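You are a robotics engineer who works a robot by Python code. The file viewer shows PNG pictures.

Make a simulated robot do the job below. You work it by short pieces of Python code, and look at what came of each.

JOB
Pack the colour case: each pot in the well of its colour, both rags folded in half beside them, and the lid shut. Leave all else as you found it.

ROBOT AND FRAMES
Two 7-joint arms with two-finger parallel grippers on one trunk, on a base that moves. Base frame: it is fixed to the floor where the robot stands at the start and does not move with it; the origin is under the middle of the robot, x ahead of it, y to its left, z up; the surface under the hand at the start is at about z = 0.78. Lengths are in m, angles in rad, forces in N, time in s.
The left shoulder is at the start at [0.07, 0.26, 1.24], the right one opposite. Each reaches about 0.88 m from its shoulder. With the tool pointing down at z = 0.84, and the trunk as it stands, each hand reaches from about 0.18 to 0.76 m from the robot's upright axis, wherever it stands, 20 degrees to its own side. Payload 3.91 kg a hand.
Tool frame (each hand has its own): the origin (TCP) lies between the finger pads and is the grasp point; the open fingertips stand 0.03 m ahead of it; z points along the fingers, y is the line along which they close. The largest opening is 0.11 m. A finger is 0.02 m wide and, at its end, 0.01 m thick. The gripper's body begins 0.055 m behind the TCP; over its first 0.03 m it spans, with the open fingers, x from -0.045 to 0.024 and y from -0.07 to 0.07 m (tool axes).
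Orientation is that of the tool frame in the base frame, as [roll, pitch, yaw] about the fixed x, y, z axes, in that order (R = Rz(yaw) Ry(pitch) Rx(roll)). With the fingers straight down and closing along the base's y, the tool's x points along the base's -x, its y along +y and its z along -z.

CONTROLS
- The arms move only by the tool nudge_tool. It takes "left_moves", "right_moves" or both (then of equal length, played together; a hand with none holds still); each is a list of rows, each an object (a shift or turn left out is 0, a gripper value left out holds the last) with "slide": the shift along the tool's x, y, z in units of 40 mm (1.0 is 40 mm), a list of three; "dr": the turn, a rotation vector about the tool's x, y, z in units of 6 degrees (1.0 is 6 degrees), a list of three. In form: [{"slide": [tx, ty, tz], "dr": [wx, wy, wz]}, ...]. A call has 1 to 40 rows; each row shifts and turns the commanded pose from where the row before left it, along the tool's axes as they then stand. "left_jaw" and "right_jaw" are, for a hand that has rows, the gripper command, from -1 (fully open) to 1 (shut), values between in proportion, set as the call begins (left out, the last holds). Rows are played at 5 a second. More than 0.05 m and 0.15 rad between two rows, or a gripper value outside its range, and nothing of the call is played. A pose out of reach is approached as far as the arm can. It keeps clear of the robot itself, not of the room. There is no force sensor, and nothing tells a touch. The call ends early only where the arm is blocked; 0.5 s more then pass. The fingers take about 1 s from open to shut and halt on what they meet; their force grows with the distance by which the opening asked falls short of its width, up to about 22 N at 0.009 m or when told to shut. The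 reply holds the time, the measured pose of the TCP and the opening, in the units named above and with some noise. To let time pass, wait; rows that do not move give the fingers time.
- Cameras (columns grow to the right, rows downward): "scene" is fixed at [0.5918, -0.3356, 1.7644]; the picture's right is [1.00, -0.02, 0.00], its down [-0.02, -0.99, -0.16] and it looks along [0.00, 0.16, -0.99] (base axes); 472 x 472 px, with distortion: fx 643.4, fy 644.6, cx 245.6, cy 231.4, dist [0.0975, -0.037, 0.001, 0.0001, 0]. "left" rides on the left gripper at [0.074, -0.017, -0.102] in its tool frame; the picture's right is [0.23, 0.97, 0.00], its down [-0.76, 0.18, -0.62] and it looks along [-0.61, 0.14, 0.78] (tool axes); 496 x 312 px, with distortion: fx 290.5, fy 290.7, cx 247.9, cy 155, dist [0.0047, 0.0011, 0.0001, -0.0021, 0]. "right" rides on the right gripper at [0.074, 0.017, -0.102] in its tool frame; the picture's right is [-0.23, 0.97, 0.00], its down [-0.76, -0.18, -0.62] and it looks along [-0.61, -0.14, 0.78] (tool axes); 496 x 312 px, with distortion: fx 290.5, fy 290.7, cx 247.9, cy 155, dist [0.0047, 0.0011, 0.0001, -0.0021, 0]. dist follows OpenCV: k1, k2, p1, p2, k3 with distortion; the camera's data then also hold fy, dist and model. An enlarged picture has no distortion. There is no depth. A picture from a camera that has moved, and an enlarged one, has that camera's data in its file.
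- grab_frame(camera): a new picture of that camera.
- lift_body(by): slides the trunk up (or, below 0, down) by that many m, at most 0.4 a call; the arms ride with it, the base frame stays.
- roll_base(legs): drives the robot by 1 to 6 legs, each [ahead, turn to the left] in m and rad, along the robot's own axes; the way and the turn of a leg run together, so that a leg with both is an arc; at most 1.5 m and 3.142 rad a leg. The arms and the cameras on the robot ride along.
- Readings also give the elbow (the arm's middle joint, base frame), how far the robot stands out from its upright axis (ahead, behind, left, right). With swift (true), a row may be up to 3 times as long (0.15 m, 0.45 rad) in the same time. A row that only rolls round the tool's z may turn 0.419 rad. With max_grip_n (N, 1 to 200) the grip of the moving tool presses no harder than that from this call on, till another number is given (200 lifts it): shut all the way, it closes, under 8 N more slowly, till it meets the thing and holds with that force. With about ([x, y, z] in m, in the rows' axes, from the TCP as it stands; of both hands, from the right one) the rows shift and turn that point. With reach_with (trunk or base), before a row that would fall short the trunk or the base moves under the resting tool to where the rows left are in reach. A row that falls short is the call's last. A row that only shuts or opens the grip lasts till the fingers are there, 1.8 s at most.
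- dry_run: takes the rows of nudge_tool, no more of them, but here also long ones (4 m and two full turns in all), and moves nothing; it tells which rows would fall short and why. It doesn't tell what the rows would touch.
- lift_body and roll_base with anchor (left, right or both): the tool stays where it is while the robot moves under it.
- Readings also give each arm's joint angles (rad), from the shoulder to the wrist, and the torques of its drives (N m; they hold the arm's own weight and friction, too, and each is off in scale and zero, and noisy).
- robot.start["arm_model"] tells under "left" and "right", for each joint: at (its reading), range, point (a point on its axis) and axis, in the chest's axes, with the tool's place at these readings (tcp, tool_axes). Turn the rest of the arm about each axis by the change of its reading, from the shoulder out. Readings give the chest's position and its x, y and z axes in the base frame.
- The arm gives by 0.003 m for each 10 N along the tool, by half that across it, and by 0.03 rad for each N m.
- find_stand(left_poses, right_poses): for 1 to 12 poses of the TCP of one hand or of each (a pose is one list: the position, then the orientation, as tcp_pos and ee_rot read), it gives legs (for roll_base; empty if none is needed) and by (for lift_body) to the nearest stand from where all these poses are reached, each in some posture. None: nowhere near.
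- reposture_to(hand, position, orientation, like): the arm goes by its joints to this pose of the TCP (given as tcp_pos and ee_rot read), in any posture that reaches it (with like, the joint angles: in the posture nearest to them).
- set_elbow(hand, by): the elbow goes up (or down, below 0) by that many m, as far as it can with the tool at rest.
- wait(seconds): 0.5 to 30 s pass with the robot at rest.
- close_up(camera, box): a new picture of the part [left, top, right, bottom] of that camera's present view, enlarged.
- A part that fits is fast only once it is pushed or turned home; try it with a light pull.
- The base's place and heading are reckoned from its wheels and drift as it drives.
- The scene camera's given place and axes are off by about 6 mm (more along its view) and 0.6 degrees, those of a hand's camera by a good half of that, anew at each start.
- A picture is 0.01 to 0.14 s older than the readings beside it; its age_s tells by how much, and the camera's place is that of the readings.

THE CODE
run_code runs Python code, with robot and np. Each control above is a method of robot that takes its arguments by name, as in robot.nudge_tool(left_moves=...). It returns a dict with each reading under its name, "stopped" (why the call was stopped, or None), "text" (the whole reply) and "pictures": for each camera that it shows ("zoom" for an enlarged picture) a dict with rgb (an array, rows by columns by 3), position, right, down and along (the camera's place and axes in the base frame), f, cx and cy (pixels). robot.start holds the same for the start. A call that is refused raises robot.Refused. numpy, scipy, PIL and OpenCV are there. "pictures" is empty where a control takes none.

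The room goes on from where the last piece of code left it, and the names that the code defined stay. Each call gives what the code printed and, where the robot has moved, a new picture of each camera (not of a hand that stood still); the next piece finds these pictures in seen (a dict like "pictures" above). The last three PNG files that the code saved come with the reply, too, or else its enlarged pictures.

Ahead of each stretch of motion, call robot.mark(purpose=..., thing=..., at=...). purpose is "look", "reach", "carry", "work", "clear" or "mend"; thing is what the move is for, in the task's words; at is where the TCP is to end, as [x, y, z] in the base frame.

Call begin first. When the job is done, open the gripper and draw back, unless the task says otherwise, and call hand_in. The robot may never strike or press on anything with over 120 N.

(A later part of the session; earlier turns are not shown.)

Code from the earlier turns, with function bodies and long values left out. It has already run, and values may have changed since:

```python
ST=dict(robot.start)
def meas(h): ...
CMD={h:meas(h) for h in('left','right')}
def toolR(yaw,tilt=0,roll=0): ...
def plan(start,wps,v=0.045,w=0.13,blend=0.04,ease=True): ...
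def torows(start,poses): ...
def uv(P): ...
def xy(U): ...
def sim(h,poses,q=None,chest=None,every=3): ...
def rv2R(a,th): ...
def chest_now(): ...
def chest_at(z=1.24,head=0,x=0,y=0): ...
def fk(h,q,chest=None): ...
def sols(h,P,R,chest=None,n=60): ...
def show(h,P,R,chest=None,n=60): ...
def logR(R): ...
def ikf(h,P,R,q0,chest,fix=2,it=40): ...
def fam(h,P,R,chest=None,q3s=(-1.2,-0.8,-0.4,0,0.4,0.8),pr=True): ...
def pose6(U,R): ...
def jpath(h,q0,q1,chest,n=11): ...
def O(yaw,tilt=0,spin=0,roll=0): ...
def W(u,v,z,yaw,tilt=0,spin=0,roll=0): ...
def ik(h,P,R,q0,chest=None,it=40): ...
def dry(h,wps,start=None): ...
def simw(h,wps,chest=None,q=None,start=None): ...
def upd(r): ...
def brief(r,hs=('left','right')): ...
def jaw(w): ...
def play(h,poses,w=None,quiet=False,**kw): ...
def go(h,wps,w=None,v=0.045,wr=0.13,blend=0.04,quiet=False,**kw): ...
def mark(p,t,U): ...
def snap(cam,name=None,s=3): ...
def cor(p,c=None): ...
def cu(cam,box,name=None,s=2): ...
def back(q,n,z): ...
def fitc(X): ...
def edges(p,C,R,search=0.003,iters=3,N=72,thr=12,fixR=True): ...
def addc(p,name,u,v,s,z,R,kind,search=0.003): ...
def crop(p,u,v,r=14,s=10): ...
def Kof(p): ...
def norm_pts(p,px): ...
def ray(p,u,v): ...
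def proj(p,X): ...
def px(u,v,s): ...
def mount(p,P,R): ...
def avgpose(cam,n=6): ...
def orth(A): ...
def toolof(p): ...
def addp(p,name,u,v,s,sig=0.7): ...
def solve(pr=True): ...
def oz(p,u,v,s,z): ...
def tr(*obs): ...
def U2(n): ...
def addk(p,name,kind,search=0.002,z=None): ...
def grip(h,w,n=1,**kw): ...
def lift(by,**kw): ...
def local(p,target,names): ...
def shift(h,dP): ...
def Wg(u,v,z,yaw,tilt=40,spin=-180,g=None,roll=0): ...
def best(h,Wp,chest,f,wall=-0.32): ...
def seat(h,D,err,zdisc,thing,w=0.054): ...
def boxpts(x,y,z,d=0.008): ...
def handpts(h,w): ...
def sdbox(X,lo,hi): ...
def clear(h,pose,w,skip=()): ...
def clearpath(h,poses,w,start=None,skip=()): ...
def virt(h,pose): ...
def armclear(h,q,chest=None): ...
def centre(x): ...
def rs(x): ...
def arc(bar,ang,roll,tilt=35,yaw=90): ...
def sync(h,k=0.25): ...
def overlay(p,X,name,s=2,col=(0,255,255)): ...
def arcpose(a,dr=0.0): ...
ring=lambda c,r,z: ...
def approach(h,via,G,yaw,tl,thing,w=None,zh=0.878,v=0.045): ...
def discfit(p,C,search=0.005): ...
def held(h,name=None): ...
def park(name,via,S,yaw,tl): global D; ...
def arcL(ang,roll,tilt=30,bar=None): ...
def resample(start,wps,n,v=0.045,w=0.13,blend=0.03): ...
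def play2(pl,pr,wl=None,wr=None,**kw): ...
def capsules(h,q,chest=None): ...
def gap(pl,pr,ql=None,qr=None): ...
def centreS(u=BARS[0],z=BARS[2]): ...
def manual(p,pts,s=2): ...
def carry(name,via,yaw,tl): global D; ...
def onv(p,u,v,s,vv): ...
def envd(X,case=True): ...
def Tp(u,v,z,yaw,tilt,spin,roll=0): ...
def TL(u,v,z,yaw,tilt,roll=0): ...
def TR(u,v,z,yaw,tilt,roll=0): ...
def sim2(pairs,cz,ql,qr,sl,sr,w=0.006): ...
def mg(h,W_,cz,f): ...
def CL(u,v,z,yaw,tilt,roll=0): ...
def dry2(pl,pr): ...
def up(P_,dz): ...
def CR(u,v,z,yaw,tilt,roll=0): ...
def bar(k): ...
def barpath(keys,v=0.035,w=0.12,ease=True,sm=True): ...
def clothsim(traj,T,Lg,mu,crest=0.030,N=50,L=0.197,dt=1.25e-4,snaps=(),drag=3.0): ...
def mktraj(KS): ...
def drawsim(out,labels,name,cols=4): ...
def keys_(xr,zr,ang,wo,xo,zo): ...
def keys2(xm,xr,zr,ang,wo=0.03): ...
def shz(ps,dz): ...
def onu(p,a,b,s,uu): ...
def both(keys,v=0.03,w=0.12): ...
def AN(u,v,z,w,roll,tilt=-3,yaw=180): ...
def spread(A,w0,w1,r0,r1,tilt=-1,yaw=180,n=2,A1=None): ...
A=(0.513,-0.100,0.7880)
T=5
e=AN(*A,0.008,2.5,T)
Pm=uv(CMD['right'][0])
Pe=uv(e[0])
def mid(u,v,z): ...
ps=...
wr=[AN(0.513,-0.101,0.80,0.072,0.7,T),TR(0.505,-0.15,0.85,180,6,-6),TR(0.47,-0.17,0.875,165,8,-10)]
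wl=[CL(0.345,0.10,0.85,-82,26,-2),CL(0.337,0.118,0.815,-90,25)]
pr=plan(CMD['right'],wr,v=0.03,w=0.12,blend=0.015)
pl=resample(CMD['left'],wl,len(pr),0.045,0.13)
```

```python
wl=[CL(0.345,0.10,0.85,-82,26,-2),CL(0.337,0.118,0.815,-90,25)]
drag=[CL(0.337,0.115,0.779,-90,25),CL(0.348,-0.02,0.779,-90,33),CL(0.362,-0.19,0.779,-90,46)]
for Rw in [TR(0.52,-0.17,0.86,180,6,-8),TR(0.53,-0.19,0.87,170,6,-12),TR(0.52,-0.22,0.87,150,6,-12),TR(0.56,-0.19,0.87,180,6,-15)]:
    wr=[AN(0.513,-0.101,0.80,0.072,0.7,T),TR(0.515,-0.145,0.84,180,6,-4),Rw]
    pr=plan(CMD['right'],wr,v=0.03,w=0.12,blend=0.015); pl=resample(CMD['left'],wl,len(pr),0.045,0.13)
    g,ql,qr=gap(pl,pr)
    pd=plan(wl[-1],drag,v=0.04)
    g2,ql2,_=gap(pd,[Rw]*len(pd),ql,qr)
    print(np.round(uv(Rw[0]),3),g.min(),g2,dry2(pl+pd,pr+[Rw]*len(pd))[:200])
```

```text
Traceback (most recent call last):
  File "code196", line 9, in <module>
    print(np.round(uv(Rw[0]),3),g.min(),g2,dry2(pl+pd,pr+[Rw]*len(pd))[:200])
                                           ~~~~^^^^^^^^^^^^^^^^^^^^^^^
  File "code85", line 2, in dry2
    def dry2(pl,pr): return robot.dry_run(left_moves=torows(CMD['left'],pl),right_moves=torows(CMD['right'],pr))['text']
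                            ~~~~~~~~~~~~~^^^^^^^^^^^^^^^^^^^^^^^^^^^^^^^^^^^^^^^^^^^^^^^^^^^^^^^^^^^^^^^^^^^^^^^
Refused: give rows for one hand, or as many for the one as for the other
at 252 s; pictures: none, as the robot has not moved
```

```python
def pair(wl,wr,vl=0.045,vr=0.03,w=0.12,bl=0.015):
    a=plan(CMD['left'],wl,vl,w,bl); b=plan(CMD['right'],wr,vr,w,bl); n=max(len(a),len(b))
    if len(a)<n: a=resample(CMD['left'],wl,n,vl,w,bl)
    if len(b)<n: b=resample(CMD['right'],wr,n,vr,w,bl)
    return a,b
for Rw in [TR(0.52,-0.17,0.86,180,6,-8),TR(0.53,-0.19,0.87,170,6,-12),TR(0.52,-0.22,0.87,150,6,-12),TR(0.56,-0.19,0.87,180,6,-15)]:
    wr=[AN(0.513,-0.101,0.80,0.072,0.7,T),TR(0.515,-0.145,0.84,180,6,-4),Rw]
    pl,pr=pair(wl,wr)
    g,ql,qr=gap(pl,pr)
    pd=plan(wl[-1],drag,v=0.04)
    g2,ql2,_=gap(pd,[Rw]*len(pd),ql,qr)
    print(np.round(uv(Rw[0]),3),len(pl),g.min(),g2,dry2(pl+pd,pr+[Rw]*len(pd))[:200])
```

```text
[ 0.523 -0.174  0.89 ] 6 0.15 [0.27 0.26 0.23 0.2  0.17 0.14 0.12 0.1  0.08 0.07] every row is in reach
[ 0.532 -0.197  0.899] 6 0.15 [0.3  0.28 0.25 0.22 0.19 0.16 0.14 0.12 0.1  0.09] every row is in reach
[ 0.52  -0.227  0.899] 8 0.15 [0.31 0.3  0.27 0.24 0.21 0.18 0.15 0.13 0.1  0.09] every row is in reach
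[ 0.563 -0.198  0.899] 6 0.15 [0.31 0.3  0.27 0.24 0.21 0.19 0.16 0.14 0.12 0.12] every row is in reach
at 252 s; pictures: scene
```

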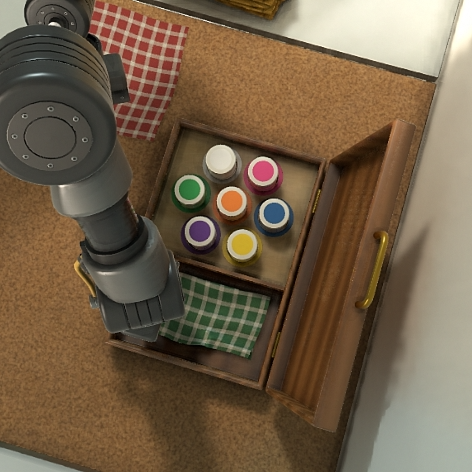

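```python
wr=[AN(0.513,-0.101,0.80,0.072,0.7,T),TR(0.515,-0.145,0.84,180,6,-4),TR(0.53,-0.19,0.87,170,6,-14)]
pl,pr=pair(wl,wr,vl=0.035,vr=0.025)
print(clearpath('right',pr,0.072),clearpath('left',pl,0.09))
mark('reach','red rag',[0.337,0.125,0.845])
play2(pl,pr,0.09,None)
R3=snap('right','a.png',3); Lh=snap('left','b.png',2)
S=cu('scene',[100,250,290,400],'c.png',2)
```

```text
{'lid': (143, 'body', 5), 'back': (232, 'wrist', 4), 'right': (89, 'wrist', 5), 'table': (10, 'tip', 0), 'case': (11, 'finger', 0), 'pots': (40, 'finger', 0), 'shelf': (119, 'wrist', 5)} {'lid': (273, 'tip', 0), 'back': (395, 'body', 0), 'right': (412, 'tip', 0), 'table': (32, 'tip', 5), 'case': (57, 'tip', 0), 'pots': (75, 'tip', 0), 'shelf': (367, 'body', 0)}
stopped: None t 253.9 chest [-0.0004, -0.0004, 1.2726]
left uv [0.3368 0.1224 0.8466] dP(mm) [-0.2  0.5  0.4] dR(deg) [ 0.13  0.13 -0.26] w 0.0904 
   q [1.319, 0.286, -1.957, 1.944, -0.794, -0.25, 1.19] elbow [0.305 0.453 1.172] tq [18.04, 0.16, 7.36, 2.74, 0.85, 0.31, 0.16]
right uv [ 0.5327 -0.1968  0.8986] dP(mm) [ 0.9  0.8 -0.3] dR(deg) [0.14 0.18 0.04] w 0.0717 
   q [1.698, -0.127, 2.251, 1.883, 1.168, -0.051, -2.808] elbow [ 0.496 -0.091  1.302] tq [22.94, -1.16, -4.44, -1.29, 0.55, -0.01, 0.06]
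at 254 s; pictures: scene, right, left, a.png, b.png, c.png
```

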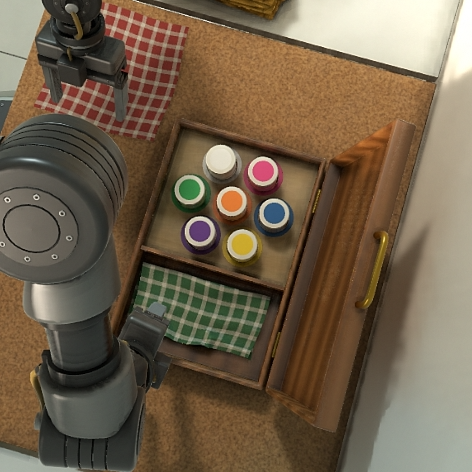

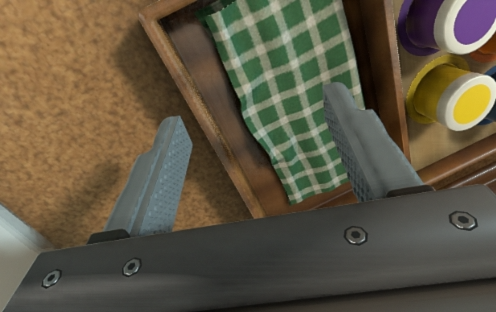

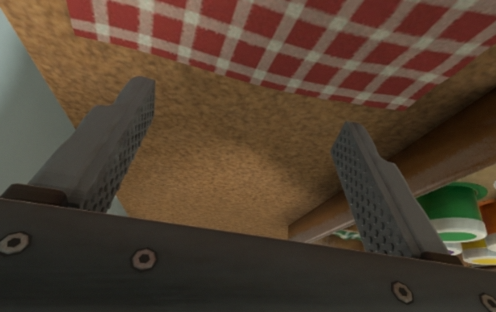

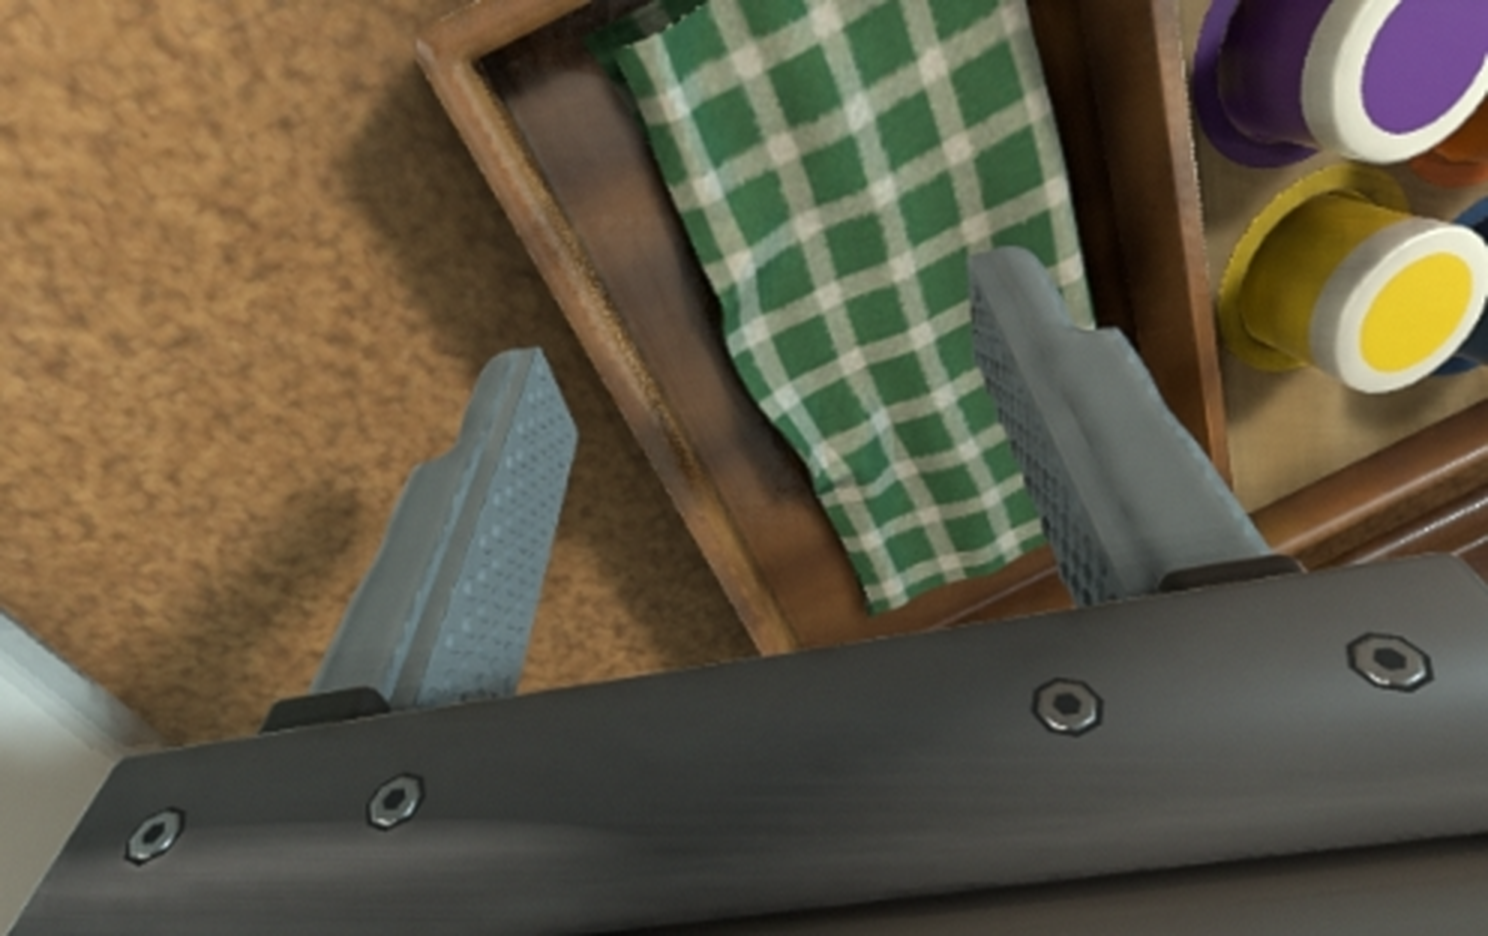

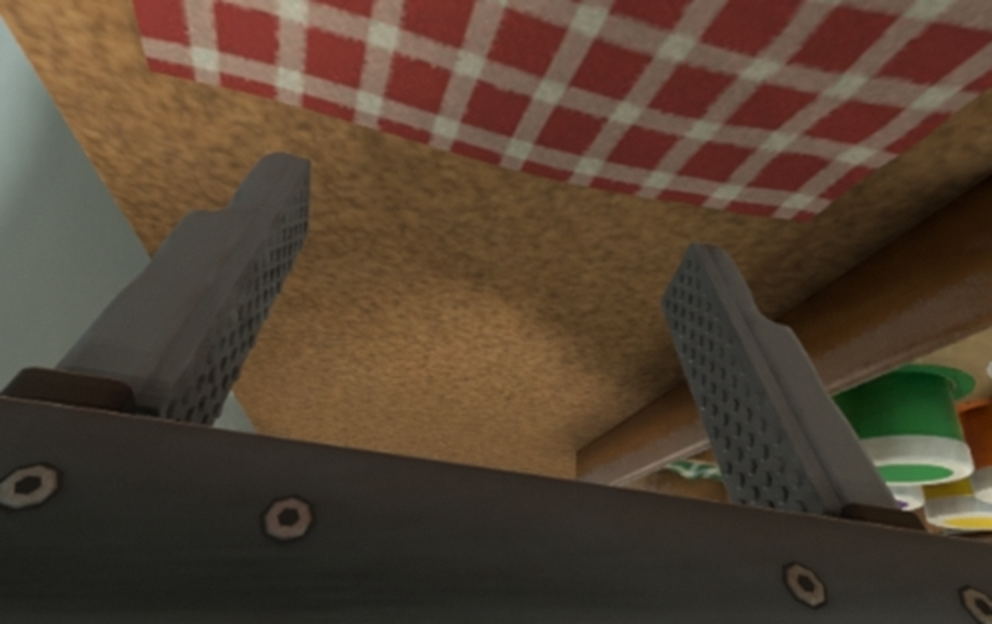

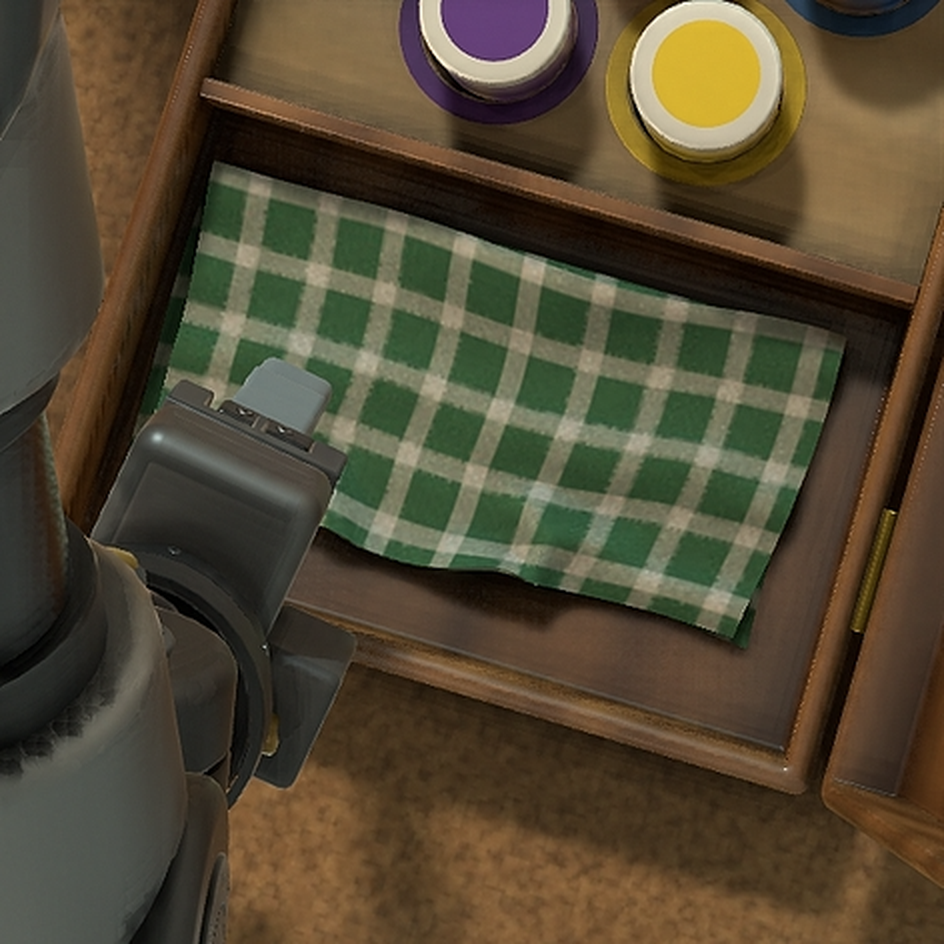

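```python
print(oz(Lh,150,70,2,0.781),oz(Lh,812,221,2,0.781))
mark('work','red rag',[0.362,-0.175,0.805])
go('left',[CL(0.337,0.116,0.79,-90,25),CL(0.337,0.116,0.779,-90,25)],v=0.012,blend=0.005)
ps=plan(CMD['left'],[CL(0.348,-0.02,0.779,-90,33),CL(0.362,-0.19,0.779,-90,46)],v=0.022,blend=0.03)
print(len(ps),clearpath('left',ps,0.09,skip=('table',)))
Lh=snap('left','b.png',2)
```

```text
[0.236  0.0968 0.781 ] [0.438  0.0963 0.781 ]
stopped: None t 255.1 chest [-0.0005, -0.0001, 1.2727]
left uv [0.3366 0.1204 0.8132] dP(mm) [-0.4  0.4  3. ] dR(deg) [ 0.19  0.03 -0.04] w 0.0903 
   q [1.246, 0.274, -1.976, 1.859, -0.752, -0.267, 1.105] elbow [0.301 0.445 1.143] tq [16.12, 0.5, 5.54, 1.69, 0.58, 0.37, 0.06]
15 {'lid': (282, 'finger', 13), 'back': (413, 'wrist', 14), 'right': (196, 'tip', 14), 'case': (45, 'finger', 14), 'pots': (85, 'carrier', 7), 'shelf': (209, 'body', 14)}
at 255 s; pictures: scene, left, b.png
```

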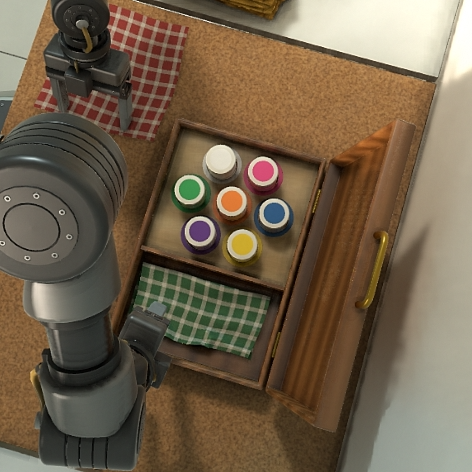

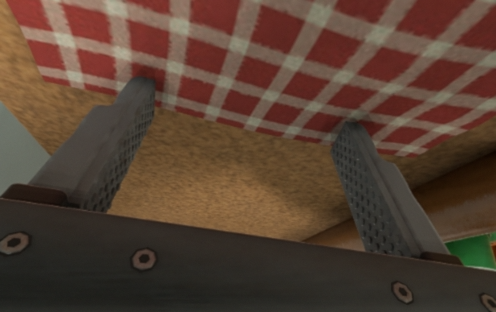

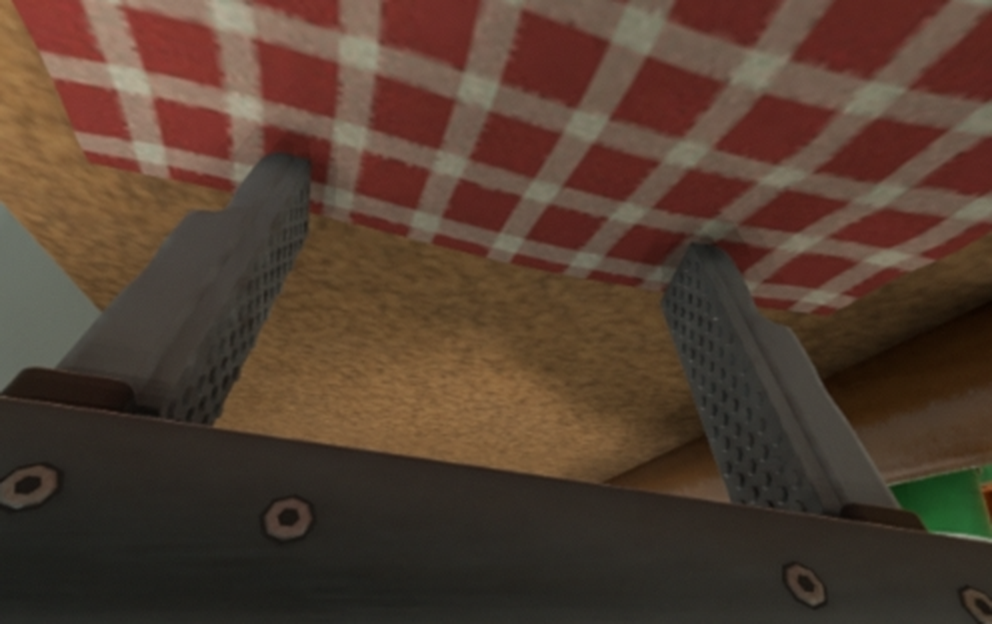

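```python
ps=plan(CMD['left'],[CL(0.348,-0.02,0.7795,-90,33),CL(0.362,-0.19,0.7795,-90,46)],v=0.022,blend=0.03)
play('left',ps)
Lh=snap('left','b.png',2)
```

```text
stopped: None t 258.5 chest [-0.0003, 0.0006, 1.2653]
left uv [ 0.3608 -0.1756  0.8106] dP(mm) [-1.2 -0.5  3.4] dR(deg) [ 0.22  0.02 -0.16] w 0.0904 
   q [0.995, -0.271, -1.864, 1.29, -0.529, -0.14, 1.011] elbow [0.307 0.235 1.062] tq [14.63, -8.17, 7.52, 2.78, 1.28, 0.6, 0.07]
at 258 s; pictures: scene, left, b.png
```

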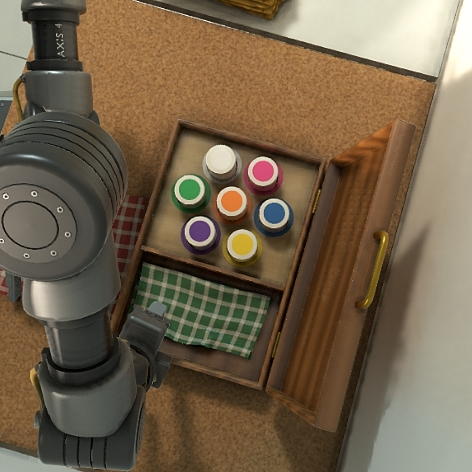

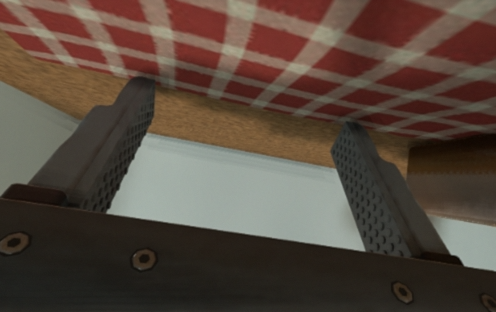

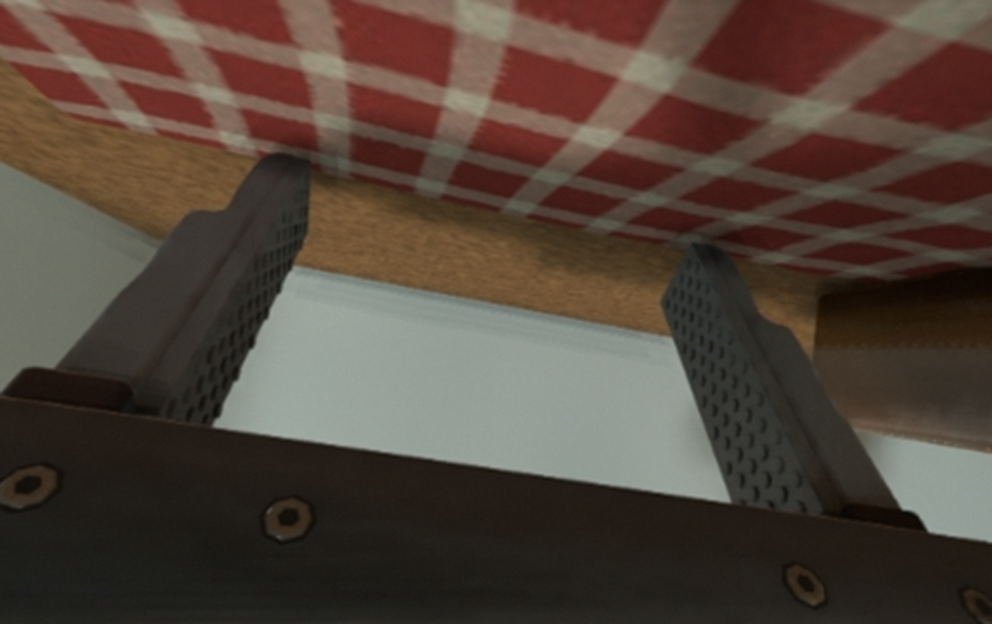

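```python
print(oz(Lh,65,113,2,0.781),oz(Lh,440,197,2,0.781),oz(Lh,905,282,2,0.781),oz(Lh,992,265,2,0.781),oz(Lh,2,55,2,0.781))
S=cu('scene',[0,170,170,340],'c.png',2)
```

```text
[ 0.2585 -0.1981  0.781 ] [ 0.3452 -0.2017  0.781 ] [ 0.469  -0.1895  0.781 ] [ 0.4668 -0.1646  0.781 ] [ 0.2625 -0.1707  0.781 ]
at 258 s; pictures: c.png
```

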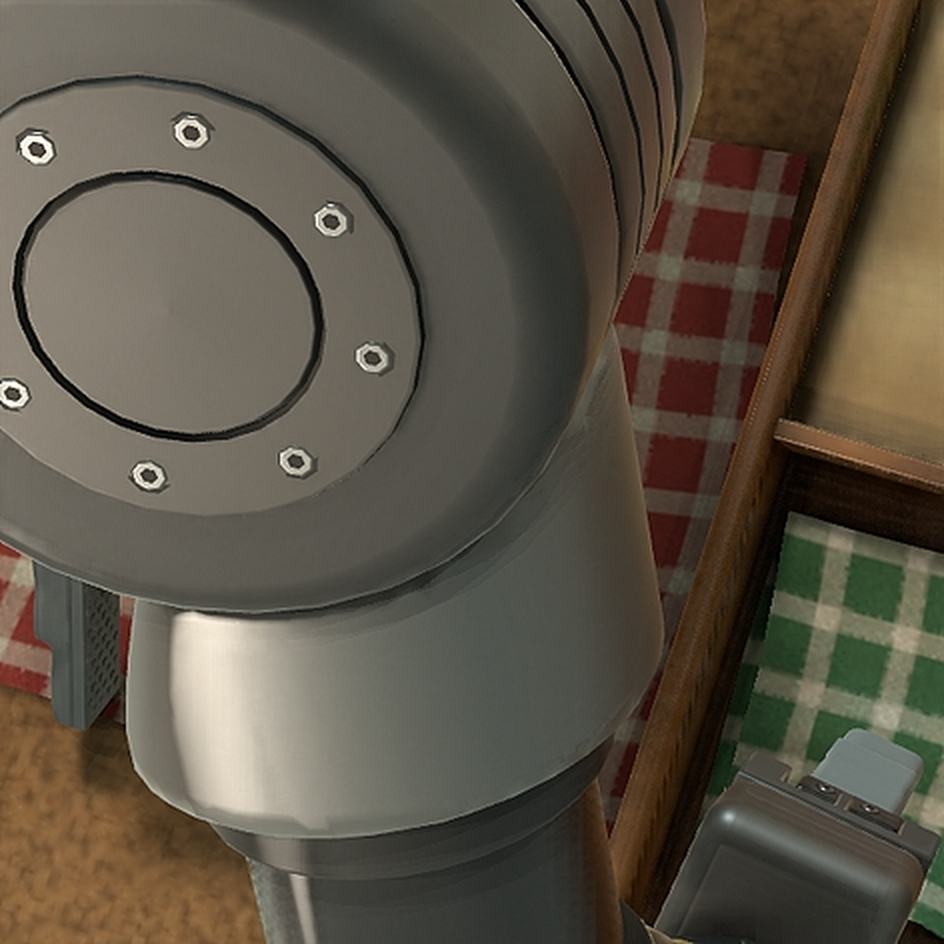

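```python
print(oz(S,806,155,2,0.781),oz(S,700,140,2,0.781),oz(S,2,688,2,0.781),oz(S,125,724,2,0.781))
SP=0.152
def keysR(lt=34,rt0=4,zs=0.925):
    return [[0.36,-0.104,0.80,0,0,lt,0,rt0,0],[0.36,-0.104,0.779,0,0,lt,0,rt0,0],[0.365,-0.11,0.87,0,0,lt,0,rt0,0],
      [0.40,-0.135,zs,12,0,lt,-3,rt0,0],[0.485,-0.15,zs,45,0,lt+2,-18,1,-4],[0.56,-0.175,zs,80,0,lt+2,-33,-2,-6],[0.5925,-0.19,0.91,90,0,lt,-38,-4,-4],[0.5925,-0.19,0.875,90,0,lt,-38,-4,0],
      [0.5925,-0.15,0.855,90,0,lt,-29,-4,5],[0.5925,-0.115,0.808,90,0,lt,-20,-4,8]]
ql0=np.array(ST['left_joint angles']); qr0=np.array(ST['right_joint angles'])
for cz in (1.265,1.32):
    print('trunk',cz)
    K=keysR(); sim2([bar(k) for k in K],cz,ql0,qr0,CMD['left'],CMD['right'])
```

```text
[0.4515 0.005  0.781 ] [0.4216 0.0009 0.781 ] [ 0.2835 -0.1985  0.781 ] [ 0.3193 -0.1984  0.781 ]
trunk 1.265
L [ 1.18  0.02 -1.86  1.68 -0.72 -0.24  1.16] e0.000 ('case', (61, 'body')) 
   R [ 1.5  -0.35  2.43  2.36  0.99 -0.64 -1.56] e0.000 ('case', (77, 'body')) gap 0.049
L [ 1.14  0.02 -1.88  1.63 -0.69 -0.23  1.1 ] e0.000 ('case', (51, 'body')) 
   R [ 1.45 -0.36  2.43  2.3   0.97 -0.66 -1.5 ] e0.000 ('case', (62, 'body')) gap 0.053
L [ 1.3   0.01 -1.77  1.8  -0.83 -0.21  1.33] e0.000 ('case', (100, 'tip')) 
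   R [ 1.79 -0.19  2.57  2.51  0.81 -0.54 -1.69] e0.002 ('shelf', (83, 'wrist')) gap 0.052
L [ 1.38 -0.06 -1.67  1.82 -0.92 -0.25  1.65] e0.000 ('case', (122, 'tip')) 
   R [ 2.   -0.15  2.47  2.46  0.76 -0.24 -1.9 ] e0.000 ('shelf', (66, 'body')) gap 0.052
L [ 1.26 -0.1  -1.59  1.69 -0.89 -0.43  2.11] e0.000 ('case', (100, 'tip')) 
   R [ 2.   -0.16  2.45  2.07  0.74  0.   -2.21] e0.000 ('case', (102, 'tip')) gap 0.050
L [ 1.1  -0.25 -1.53  1.5  -0.74 -0.78  2.46] e0.000 ('case', (93, 'tip')) 
   R [ 1.93 -0.11  2.41  1.7   0.82  0.18 -2.62] e0.000 ('lid', (61, 'body')) gap 0.052
L [ 1.05 -0.33 -1.55  1.32 -0.57 -0.78  2.44] e0.000 ('case', (83, 'tip')) 
   R [ 1.86 -0.09  2.4   1.54  0.81  0.22 -2.7 ] e0.000 ('lid', (35, 'body')) gap 0.054
L [ 1.01 -0.33 -1.63  1.25 -0.46 -0.73  2.39] e0.000 ('case', (53, 'tip')) 
   R [ 1.78 -0.13  2.41  1.5   0.74  0.2  -2.66] e0.000 ('lid', (28, 'body')) gap 0.050
L [ 1.03 -0.31 -1.62  1.27 -0.61 -0.81  2.41] e0.000 ('case', (45, 'tip')) 
   R [ 1.74 -0.24  2.44  1.44  0.65  0.25 -2.54] e0.000 ('lid', (22, 'body')) gap 0.039
L [ 1.02 -0.31 -1.7   1.2  -0.65 -0.84  2.37] e0.000 ('case', (11, 'finger')) 
   R [ 1.63 -0.28  2.47  1.3   0.56  0.31 -2.42] e0.000 ('lid', (12, 'body')) gap 0.032
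trunk 1.32
L [ 1.09  0.01 -1.93  1.54 -0.62 -0.21  1.03] e0.000 ('case', (61, 'body')) 
   R [ 1.41 -0.31  2.54  2.2   0.81 -0.67 -1.4 ] e0.000 ('case', (77, 'body')) gap 0.049
L [ 1.06 -0.   -1.95  1.48 -0.59 -0.19  0.99] e0.000 ('case', (51, 'body')) 
   R [ 1.37 -0.32  2.54  2.14  0.77 -0.68 -1.35] e0.000 ('case', (62, 'body')) gap 0.053
L [ 1.21  0.01 -1.85  1.69 -0.74 -0.22  1.2 ] e0.000 ('case', (100, 'tip')) 
   R [ 1.59 -0.27  2.51  2.39  0.9  -0.61 -1.61] e0.000 ('shelf', (83, 'wrist')) gap 0.053
L [ 1.27 -0.05 -1.74  1.73 -0.84 -0.29  1.52] e0.000 ('case', (122, 'tip')) 
   R [ 1.78 -0.2   2.4   2.37  0.9  -0.34 -1.86] e0.000 ('shelf', (66, 'body')) gap 0.052
L [ 1.14 -0.09 -1.63  1.6  -0.8  -0.45  1.95] e0.000 ('case', (100, 'tip')) 
   R [ 1.79 -0.22  2.34  1.99  0.87 -0.11 -2.14] e0.000 ('case', (102, 'tip')) gap 0.050
L [ 0.96 -0.23 -1.56  1.42 -0.56 -0.77  2.22] e0.000 ('case', (93, 'tip')) 
   R [ 1.74 -0.16  2.29  1.6   0.94  0.06 -2.52] e0.000 ('lid', (61, 'body')) gap 0.052
L [ 0.91 -0.32 -1.57  1.21 -0.4  -0.74  2.21] e0.000 ('case', (83, 'tip')) 
   R [ 1.68 -0.13  2.27  1.44  0.93  0.09 -2.59] e0.000 ('lid', (35, 'body')) gap 0.054
L [ 0.88 -0.33 -1.64  1.12 -0.3  -0.67  2.17] e0.000 ('case', (53, 'tip')) 
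   R [ 1.6  -0.16  2.27  1.38  0.85  0.1  -2.53] e0.000 ('lid', (28, 'body')) gap 0.050
L [ 0.9  -0.3  -1.64  1.15 -0.41 -0.77  2.17] e0.000 ('case', (45, 'tip')) 
   R [ 1.56 -0.26  2.29  1.31  0.75  0.17 -2.4 ] e0.000 ('lid', (22, 'body')) gap 0.039
L [ 0.89 -0.31 -1.71  1.05 -0.43 -0.79  2.13] e0.000 ('case', (11, 'finger')) 
   R [ 1.45 -0.29  2.33  1.13  0.65  0.26 -2.28] e0.000 ('lid', (12, 'body')) gap 0.032
at 258 s; pictures: none, as the robot has not moved
```

```python
K=keysR()
wl=[CL(0.362,-0.185,0.80,-90,46),CL(0.36,-0.10,0.83,-90,40),bar([0.36,-0.104,0.815,0,0,34,0,4,0])[0]]
wr=[TR(0.50,-0.205,0.875,155,6,-12),TR(0.42,-0.205,0.865,115,6,-5),bar([0.36,-0.104,0.815,0,0,34,0,4,0])[1]]
pl,pr=pair(wl,wr,vl=0.035,vr=0.035,w=0.14,bl=0.03)
print(len(pl),dry2(pl,pr)); print(gap(pl,pr)[0]); print(clearpath('right',pr,0.07)); print(clearpath('left',pl,0.09,skip=('table',)))
B=[bar(k) for k in K]
print(dry2(pl[::2]+[pl[-1]]+[b[0] for b in B],pr[::2]+[pr[-1]]+[b[1] for b in B]), len(pl[::2])+1)
```

```text
12 every row is in reach
[0.08 0.08 0.07 0.07 0.07 0.06 0.06 0.07 0.06 0.06 0.05 0.05]
{'lid': (145, 'body', 0), 'back': (237, 'wrist', 0), 'right': (81, 'wrist', 2), 'table': (32, 'tip', 11), 'case': (35, 'tip', 8), 'pots': (104, 'tip', 0), 'shelf': (45, 'body', 6)}
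{'lid': (282, 'finger', 0), 'back': (413, 'wrist', 0), 'right': (197, 'tip', 0), 'case': (45, 'finger', 0), 'pots': (79, 'finger', 11), 'shelf': (206, 'body', 0)}
right hand would fall short: row 10 (row 10: joint 3, 4 at its end (1 is at the shoulder); short by 0.005 m and 0.0 rad; another posture of the arm reaches the last pose; with reach_with the robot looks for a place from which the rows are in reach) 7
at 258 s; pictures: scene
```

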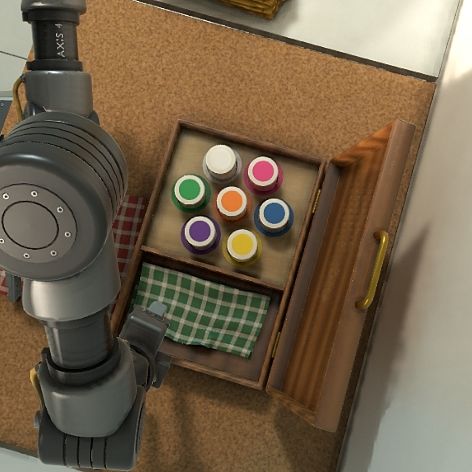

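```python
def keysR(lt=34,rt0=4,zs=0.925):
    return [[0.36,-0.104,0.80,0,0,lt,0,rt0,0],[0.36,-0.104,0.779,0,0,lt,0,rt0,0],[0.368,-0.106,0.83,0,0,lt,0,rt0,0],[0.39,-0.112,0.875,4,0,lt,0,rt0,0],
      [0.425,-0.125,zs,16,0,lt,-4,rt0-1,0],[0.485,-0.145,zs,45,0,lt+2,-18,1,-4],[0.56,-0.175,zs,80,0,lt+2,-33,-2,-6],[0.5925,-0.19,0.91,90,0,lt,-38,-4,-4],[0.5925,-0.19,0.875,90,0,lt,-38,-4,0],
      [0.5925,-0.15,0.855,90,0,lt,-29,-4,5],[0.5925,-0.115,0.808,90,0,lt,-20,-4,8]]
K=keysR(); B=[bar(k) for k in K]
print(dry2(pl[::2]+[pl[-1]]+[b[0] for b in B],pr[::2]+[pr[-1]]+[b[1] for b in B]))
_=sim2(B,1.265,ql0,qr0,CMD['left'],CMD['right'])
```

```text
every row is in reach
L [ 1.18  0.02 -1.86  1.68 -0.72 -0.24  1.16] e0.000 ('case', (61, 'body')) 
   R [ 1.5  -0.35  2.43  2.36  0.99 -0.64 -1.56] e0.000 ('case', (77, 'body')) gap 0.049
L [ 1.14  0.02 -1.88  1.63 -0.69 -0.23  1.1 ] e0.000 ('case', (51, 'body')) 
   R [ 1.45 -0.36  2.43  2.3   0.97 -0.66 -1.5 ] e0.000 ('case', (62, 'body')) gap 0.053
L [ 1.23  0.02 -1.82  1.72 -0.77 -0.22  1.22] e0.000 ('case', (79, 'body')) 
   R [ 1.59 -0.33  2.41  2.42  1.02 -0.57 -1.63] e0.000 ('shelf', (78, 'wrist')) gap 0.053
L [ 1.31  0.   -1.76  1.76 -0.83 -0.22  1.37] e0.000 ('case', (86, 'tip')) 
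   R [ 1.74 -0.32  2.35  2.45  1.02 -0.41 -1.72] e0.000 ('case', (78, 'tip')) gap 0.053
L [ 1.37 -0.04 -1.66  1.78 -0.92 -0.24  1.67] e0.000 ('case', (112, 'tip')) 
   R [ 1.89 -0.33  2.26  2.36  0.99 -0.15 -1.85] e0.000 ('shelf', (77, 'body')) gap 0.050
L [ 1.26 -0.09 -1.59  1.7  -0.89 -0.43  2.11] e0.000 ('case', (100, 'tip')) 
   R [ 1.88 -0.29  2.23  2.06  0.99 -0.03 -2.16] e0.000 ('case', (102, 'tip')) gap 0.049
L [ 1.1  -0.25 -1.53  1.5  -0.74 -0.78  2.46] e0.000 ('case', (93, 'tip')) 
   R [ 1.82 -0.2   2.2   1.67  1.04  0.11 -2.53] e0.000 ('lid', (61, 'body')) gap 0.052
L [ 1.05 -0.33 -1.55  1.32 -0.57 -0.78  2.44] e0.000 ('case', (83, 'tip')) 
   R [ 1.76 -0.17  2.19  1.51  1.03  0.13 -2.6 ] e0.000 ('lid', (35, 'body')) gap 0.054
L [ 1.01 -0.33 -1.63  1.25 -0.46 -0.74  2.39] e0.000 ('case', (53, 'tip')) 
   R [ 1.69 -0.2   2.19  1.46  0.95  0.12 -2.55] e0.000 ('lid', (28, 'body')) gap 0.050
L [ 1.03 -0.31 -1.62  1.27 -0.61 -0.81  2.41] e0.000 ('case', (45, 'tip')) 
   R [ 1.65 -0.31  2.21  1.41  0.85  0.18 -2.41] e0.000 ('lid', (22, 'body')) gap 0.039
L [ 1.02 -0.31 -1.69  1.2  -0.65 -0.84  2.37] e0.000 ('case', (11, 'finger')) 
   R [ 1.55 -0.35  2.25  1.26  0.76  0.24 -2.28] e0.000 ('lid', (12, 'body')) gap 0.032
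at 258 s; pictures: scene
```

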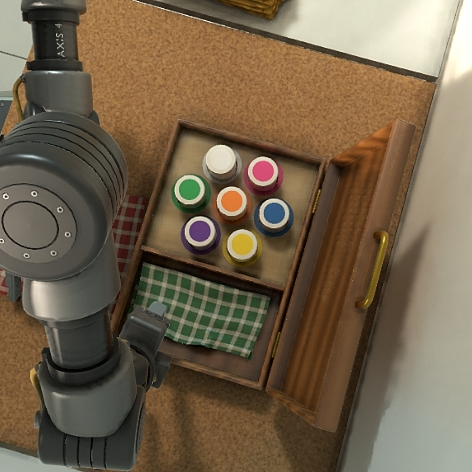

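```python
hv=[0.357,-0.104,0.812,0,0,34,0,4,0]
first=up(CMD['left'],0.018)
wl=[CL(0.36,-0.12,0.83,-90,41),CL(0.358,-0.04,0.825,-90,35),bar(hv)[0]]
wr=[TR(0.50,-0.205,0.875,155,6,-12),TR(0.425,-0.20,0.865,116,6,-5),TR(0.365,-0.185,0.835,93,4,0),bar(hv)[1]]
pr=plan(CMD['right'],wr,0.035,0.14,0.03); n=len(pr)
pl=[first]+resample(first,wl,n-3,0.045,0.13); pl+= [pl[-1]]*(n-len(pl))
print(n,dry2(pl,pr),gap(pl,pr)[0],clearpath('right',pr,0.06))
mark('reach','red rag',[0.357,-0.104,0.84])
play2(pl,pr,0.036,0.036)
R3=snap('right','a.png',2); Lh=snap('left','b.png',2)
```

```text
12 every row is in reach [0.08 0.08 0.08 0.07 0.07 0.07 0.08 0.08 0.08 0.08 0.06 0.05] {'lid': (145, 'body', 0), 'back': (237, 'wrist', 0), 'right': (82, 'wrist', 1), 'table': (29, 'tip', 11), 'case': (39, 'tip', 0), 'pots': (108, 'tip', 0), 'shelf': (50, 'body', 6)}
stopped: None t 261.3 chest [-0.0, 0.0002, 1.2654]
left uv [ 0.3559 -0.0174  0.8423] dP(mm) [-1.1  1.8  1.1] dR(deg) [ 0.08  0.27 -0.03] w 0.0362 
   q [1.196, 0.031, -1.847, 1.73, -0.744, -0.248, 1.197] elbow [0.327 0.356 1.116] tq [17.43, -2.11, 8.15, 2.81, 1.2, 0.4, 0.02]
right uv [ 0.3581 -0.181   0.8424] dP(mm) [ 1.1  1.1 -0.5] dR(deg) [0.13 0.38 0.06] w 0.0356 
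   q [1.503, -0.375, 2.375, 2.393, 1.066, -0.614, -1.593] elbow [ 0.447 -0.005  1.218] tq [19.01, -0.29, -3.04, 2.18, 0.24, -0.06, -0.03]
at 261 s; pictures: scene, right, left, a.png, b.png
```

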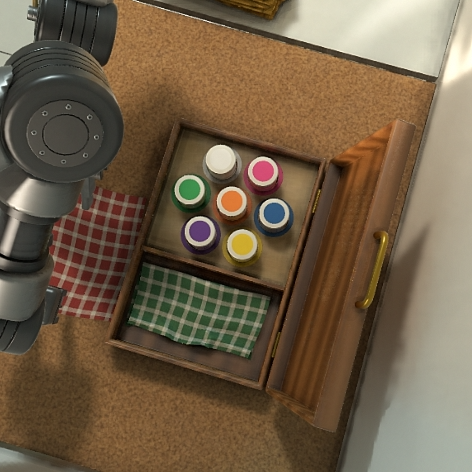

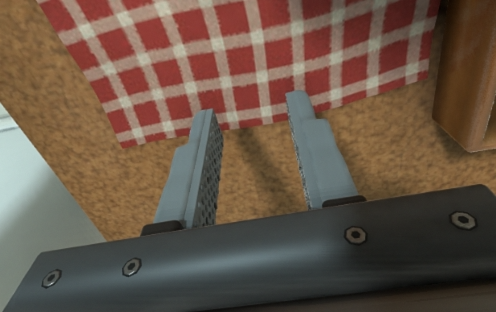

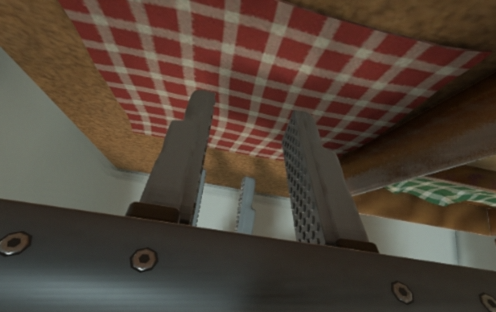

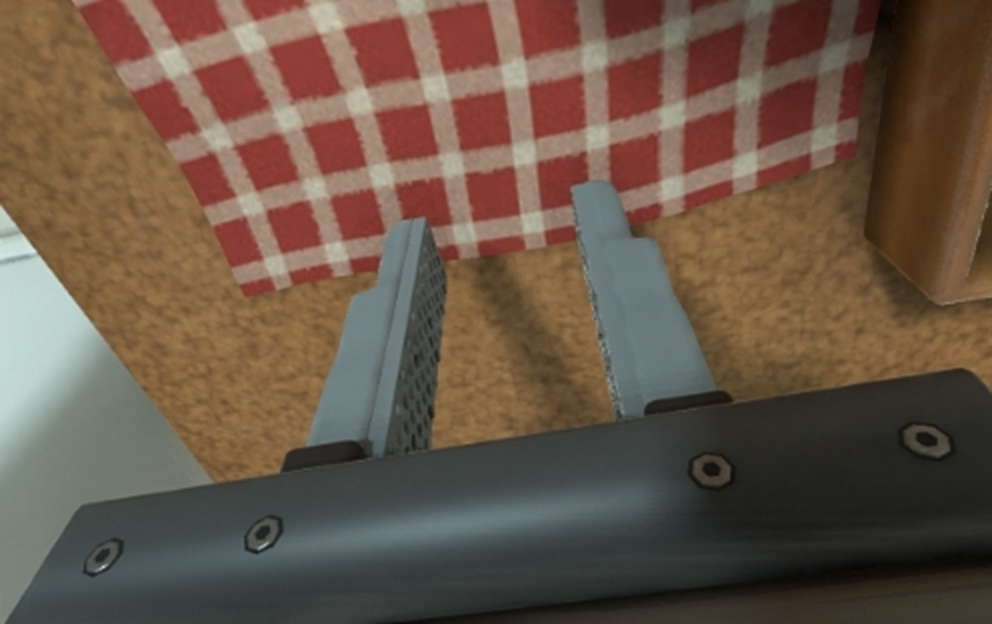

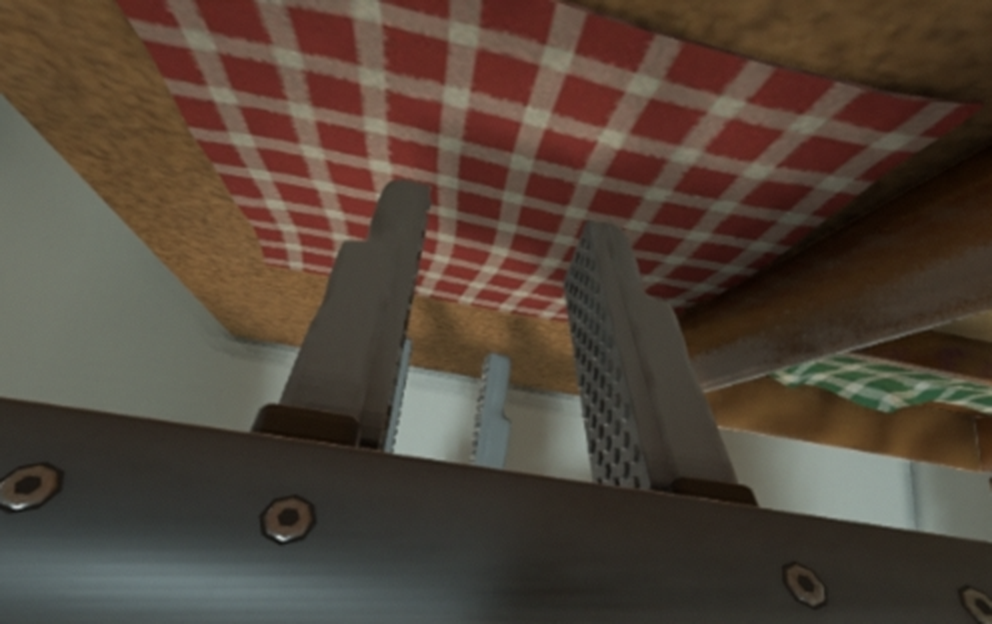

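```python
z=0.7825
print('R corners',oz(R3,245,295,2,z),oz(R3,857,155,2,z),'centre stripe',oz(R3,535,247,2,z),oz(R3,531,224,2,z),oz(R3,522,152,2,z),oz(R3,513,75,2,z),oz(R3,503,5,2,z))
print('R left edge',oz(R3,75,2,2,z),'right',oz(R3,878,2,2,z))
print('L corner',oz(Lh,983,104,2,z),oz(Lh,265,262,2,z),'left edge',oz(Lh,122,5,2,z),'centre',oz(Lh,570,6,2,z),oz(Lh,549,62,2,z),oz(Lh,533,112,2,z),oz(Lh,520,165,2,z),oz(Lh,510,210,2,z),oz(Lh,466,302,2,z))
S=cu('scene',[0,170,170,340],'c.png',2)
```

```text
R corners [ 0.2609 -0.1988  0.7825] [ 0.4609 -0.1927  0.7825] centre stripe [ 0.3629 -0.2021  0.7825] [ 0.3632 -0.1937  0.7825] [ 0.3652 -0.1701  0.7825] [ 0.3671 -0.1484  0.7825] [ 0.3683 -0.1311  0.7825]
R left edge [ 0.2605 -0.1059  0.7825] right [ 0.4614 -0.1519  0.7825]
L corner [0.4536 0.0059 0.7825] [ 0.262  -0.1954  0.7825] left edge [ 0.2591 -0.0307  0.7825] centre [0.3583 0.0024 0.7825] [ 0.3586 -0.0143  0.7825] [ 0.3596 -0.0331  0.7825] [ 0.3621 -0.0589  0.7825] [ 0.3653 -0.0883  0.7825] [ 0.3651 -0.1979  0.7825]
at 261 s; pictures: c.png
```

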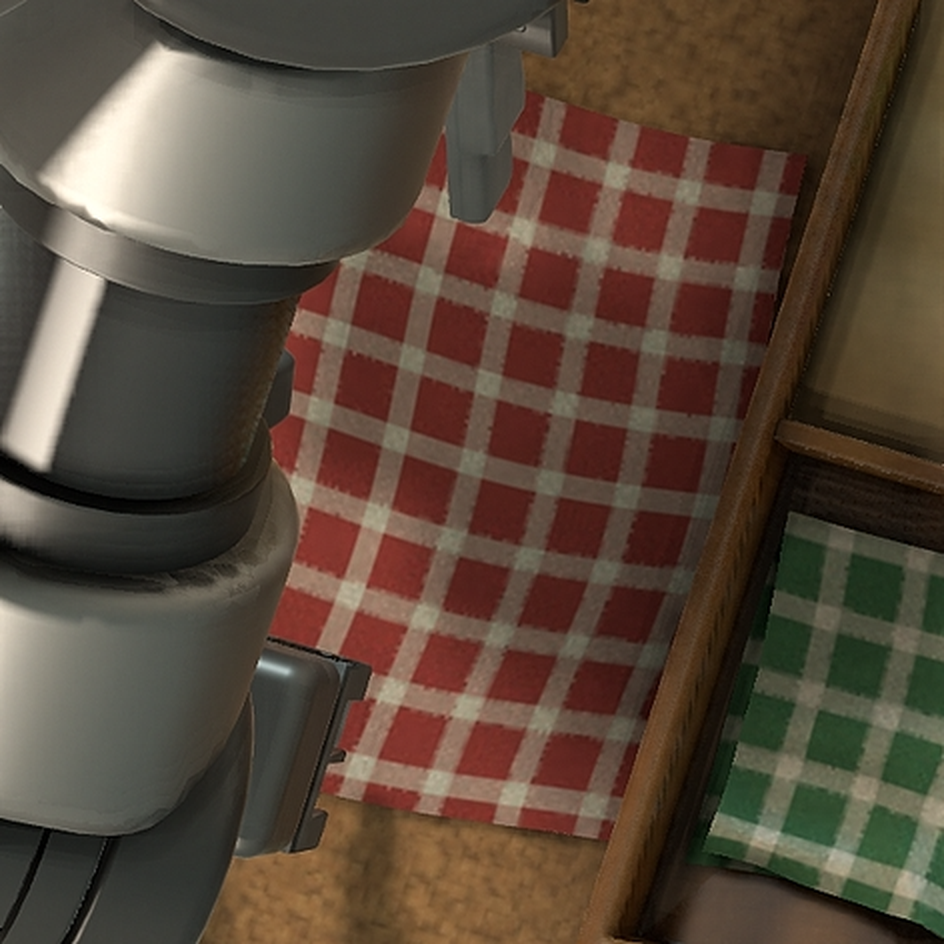

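```python
SP=0.154
def bar(k):
    "k: centre u,v,z, psi, left yaw off, left tilt, left roll, right tilt, right roll"
    u,v,z,psi,lo,lt,lr,rt,rr=k; d=np.array([-np.sin(np.radians(psi)),np.cos(np.radians(psi))])*SP/2
    return CL(u+d[0],v+d[1],z,psi-90+lo,lt,lr),TR(u-d[0],v-d[1],z,psi+90,rt,rr)
kp=[0.3605,-0.105,0.780,1.5,0,34,0,4,0]
ka=list(kp); ka[2]=0.792
pl,pr=both([ka,kp],v=0.012)
print(len(pl),dry2(pl,pr))
mark('reach','red rag',[0.3605,-0.105,0.81])
play2(pl,pr)
r=upd(robot.nudge_tool(left_moves=[{}],right_moves=[{}],left_jaw=1,right_jaw=1)); brief(r)
R3=snap('right','a.png',2); Lh=snap('left','b.png',2)
```

```text
4 every row is in reach
stopped: None t 262.5 chest [-0.0006, 0.0007, 1.2655]
left uv [ 0.3573 -0.0194  0.8113] dP(mm) [-1.  -0.2  1.1] dR(deg) [-0.1   0.17 -0.32] w 0.0362 
   q [1.134, 0.03, -1.871, 1.656, -0.696, -0.255, 1.127] elbow [0.319 0.356 1.098] tq [16.76, -1.58, 7.8, 3.46, 0.99, 0.39, 0.18]
right uv [ 0.3637 -0.1836  0.8121] dP(mm) [1.1 0.4 2.2] dR(deg) [ 0.24  0.15 -0.14] w 0.0356 
   q [1.426, -0.38, 2.37, 2.293, 1.035, -0.639, -1.529] elbow [ 0.448 -0.008  1.195] tq [17.94, -1.47, -2.69, 1.87, 0.38, 0.12, -0.01]
stopped: None t 267.7 chest [-0.0004, 0.0007, 1.2654]
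left uv [ 0.3571 -0.0195  0.8115] dP(mm) [-1.2 -0.3  1.3] dR(deg) [-0.15  0.07  0.03] w 0.0015 
   q [1.133, 0.031, -1.869, 1.66, -0.696, -0.262, 1.133] elbow [0.315 0.354 1.096] tq [17.14, -3.01, 7.85, 3.02, 1.16, 0.48, 0.11]
right uv [ 0.3645 -0.1817  0.8116] dP(mm) [1.9 2.4 1.7] dR(deg) [-0.16  0.14 -0.08] w 0.0061 
   q [1.426, -0.393, 2.368, 2.293, 1.028, -0.639, -1.515] elbow [ 0.441 -0.003  1.191] tq [17.67, -1.0, -2.98, 1.59, 0.15, -0.15, 0.01]
at 268 s; pictures: scene, right, left, a.png, b.png
```

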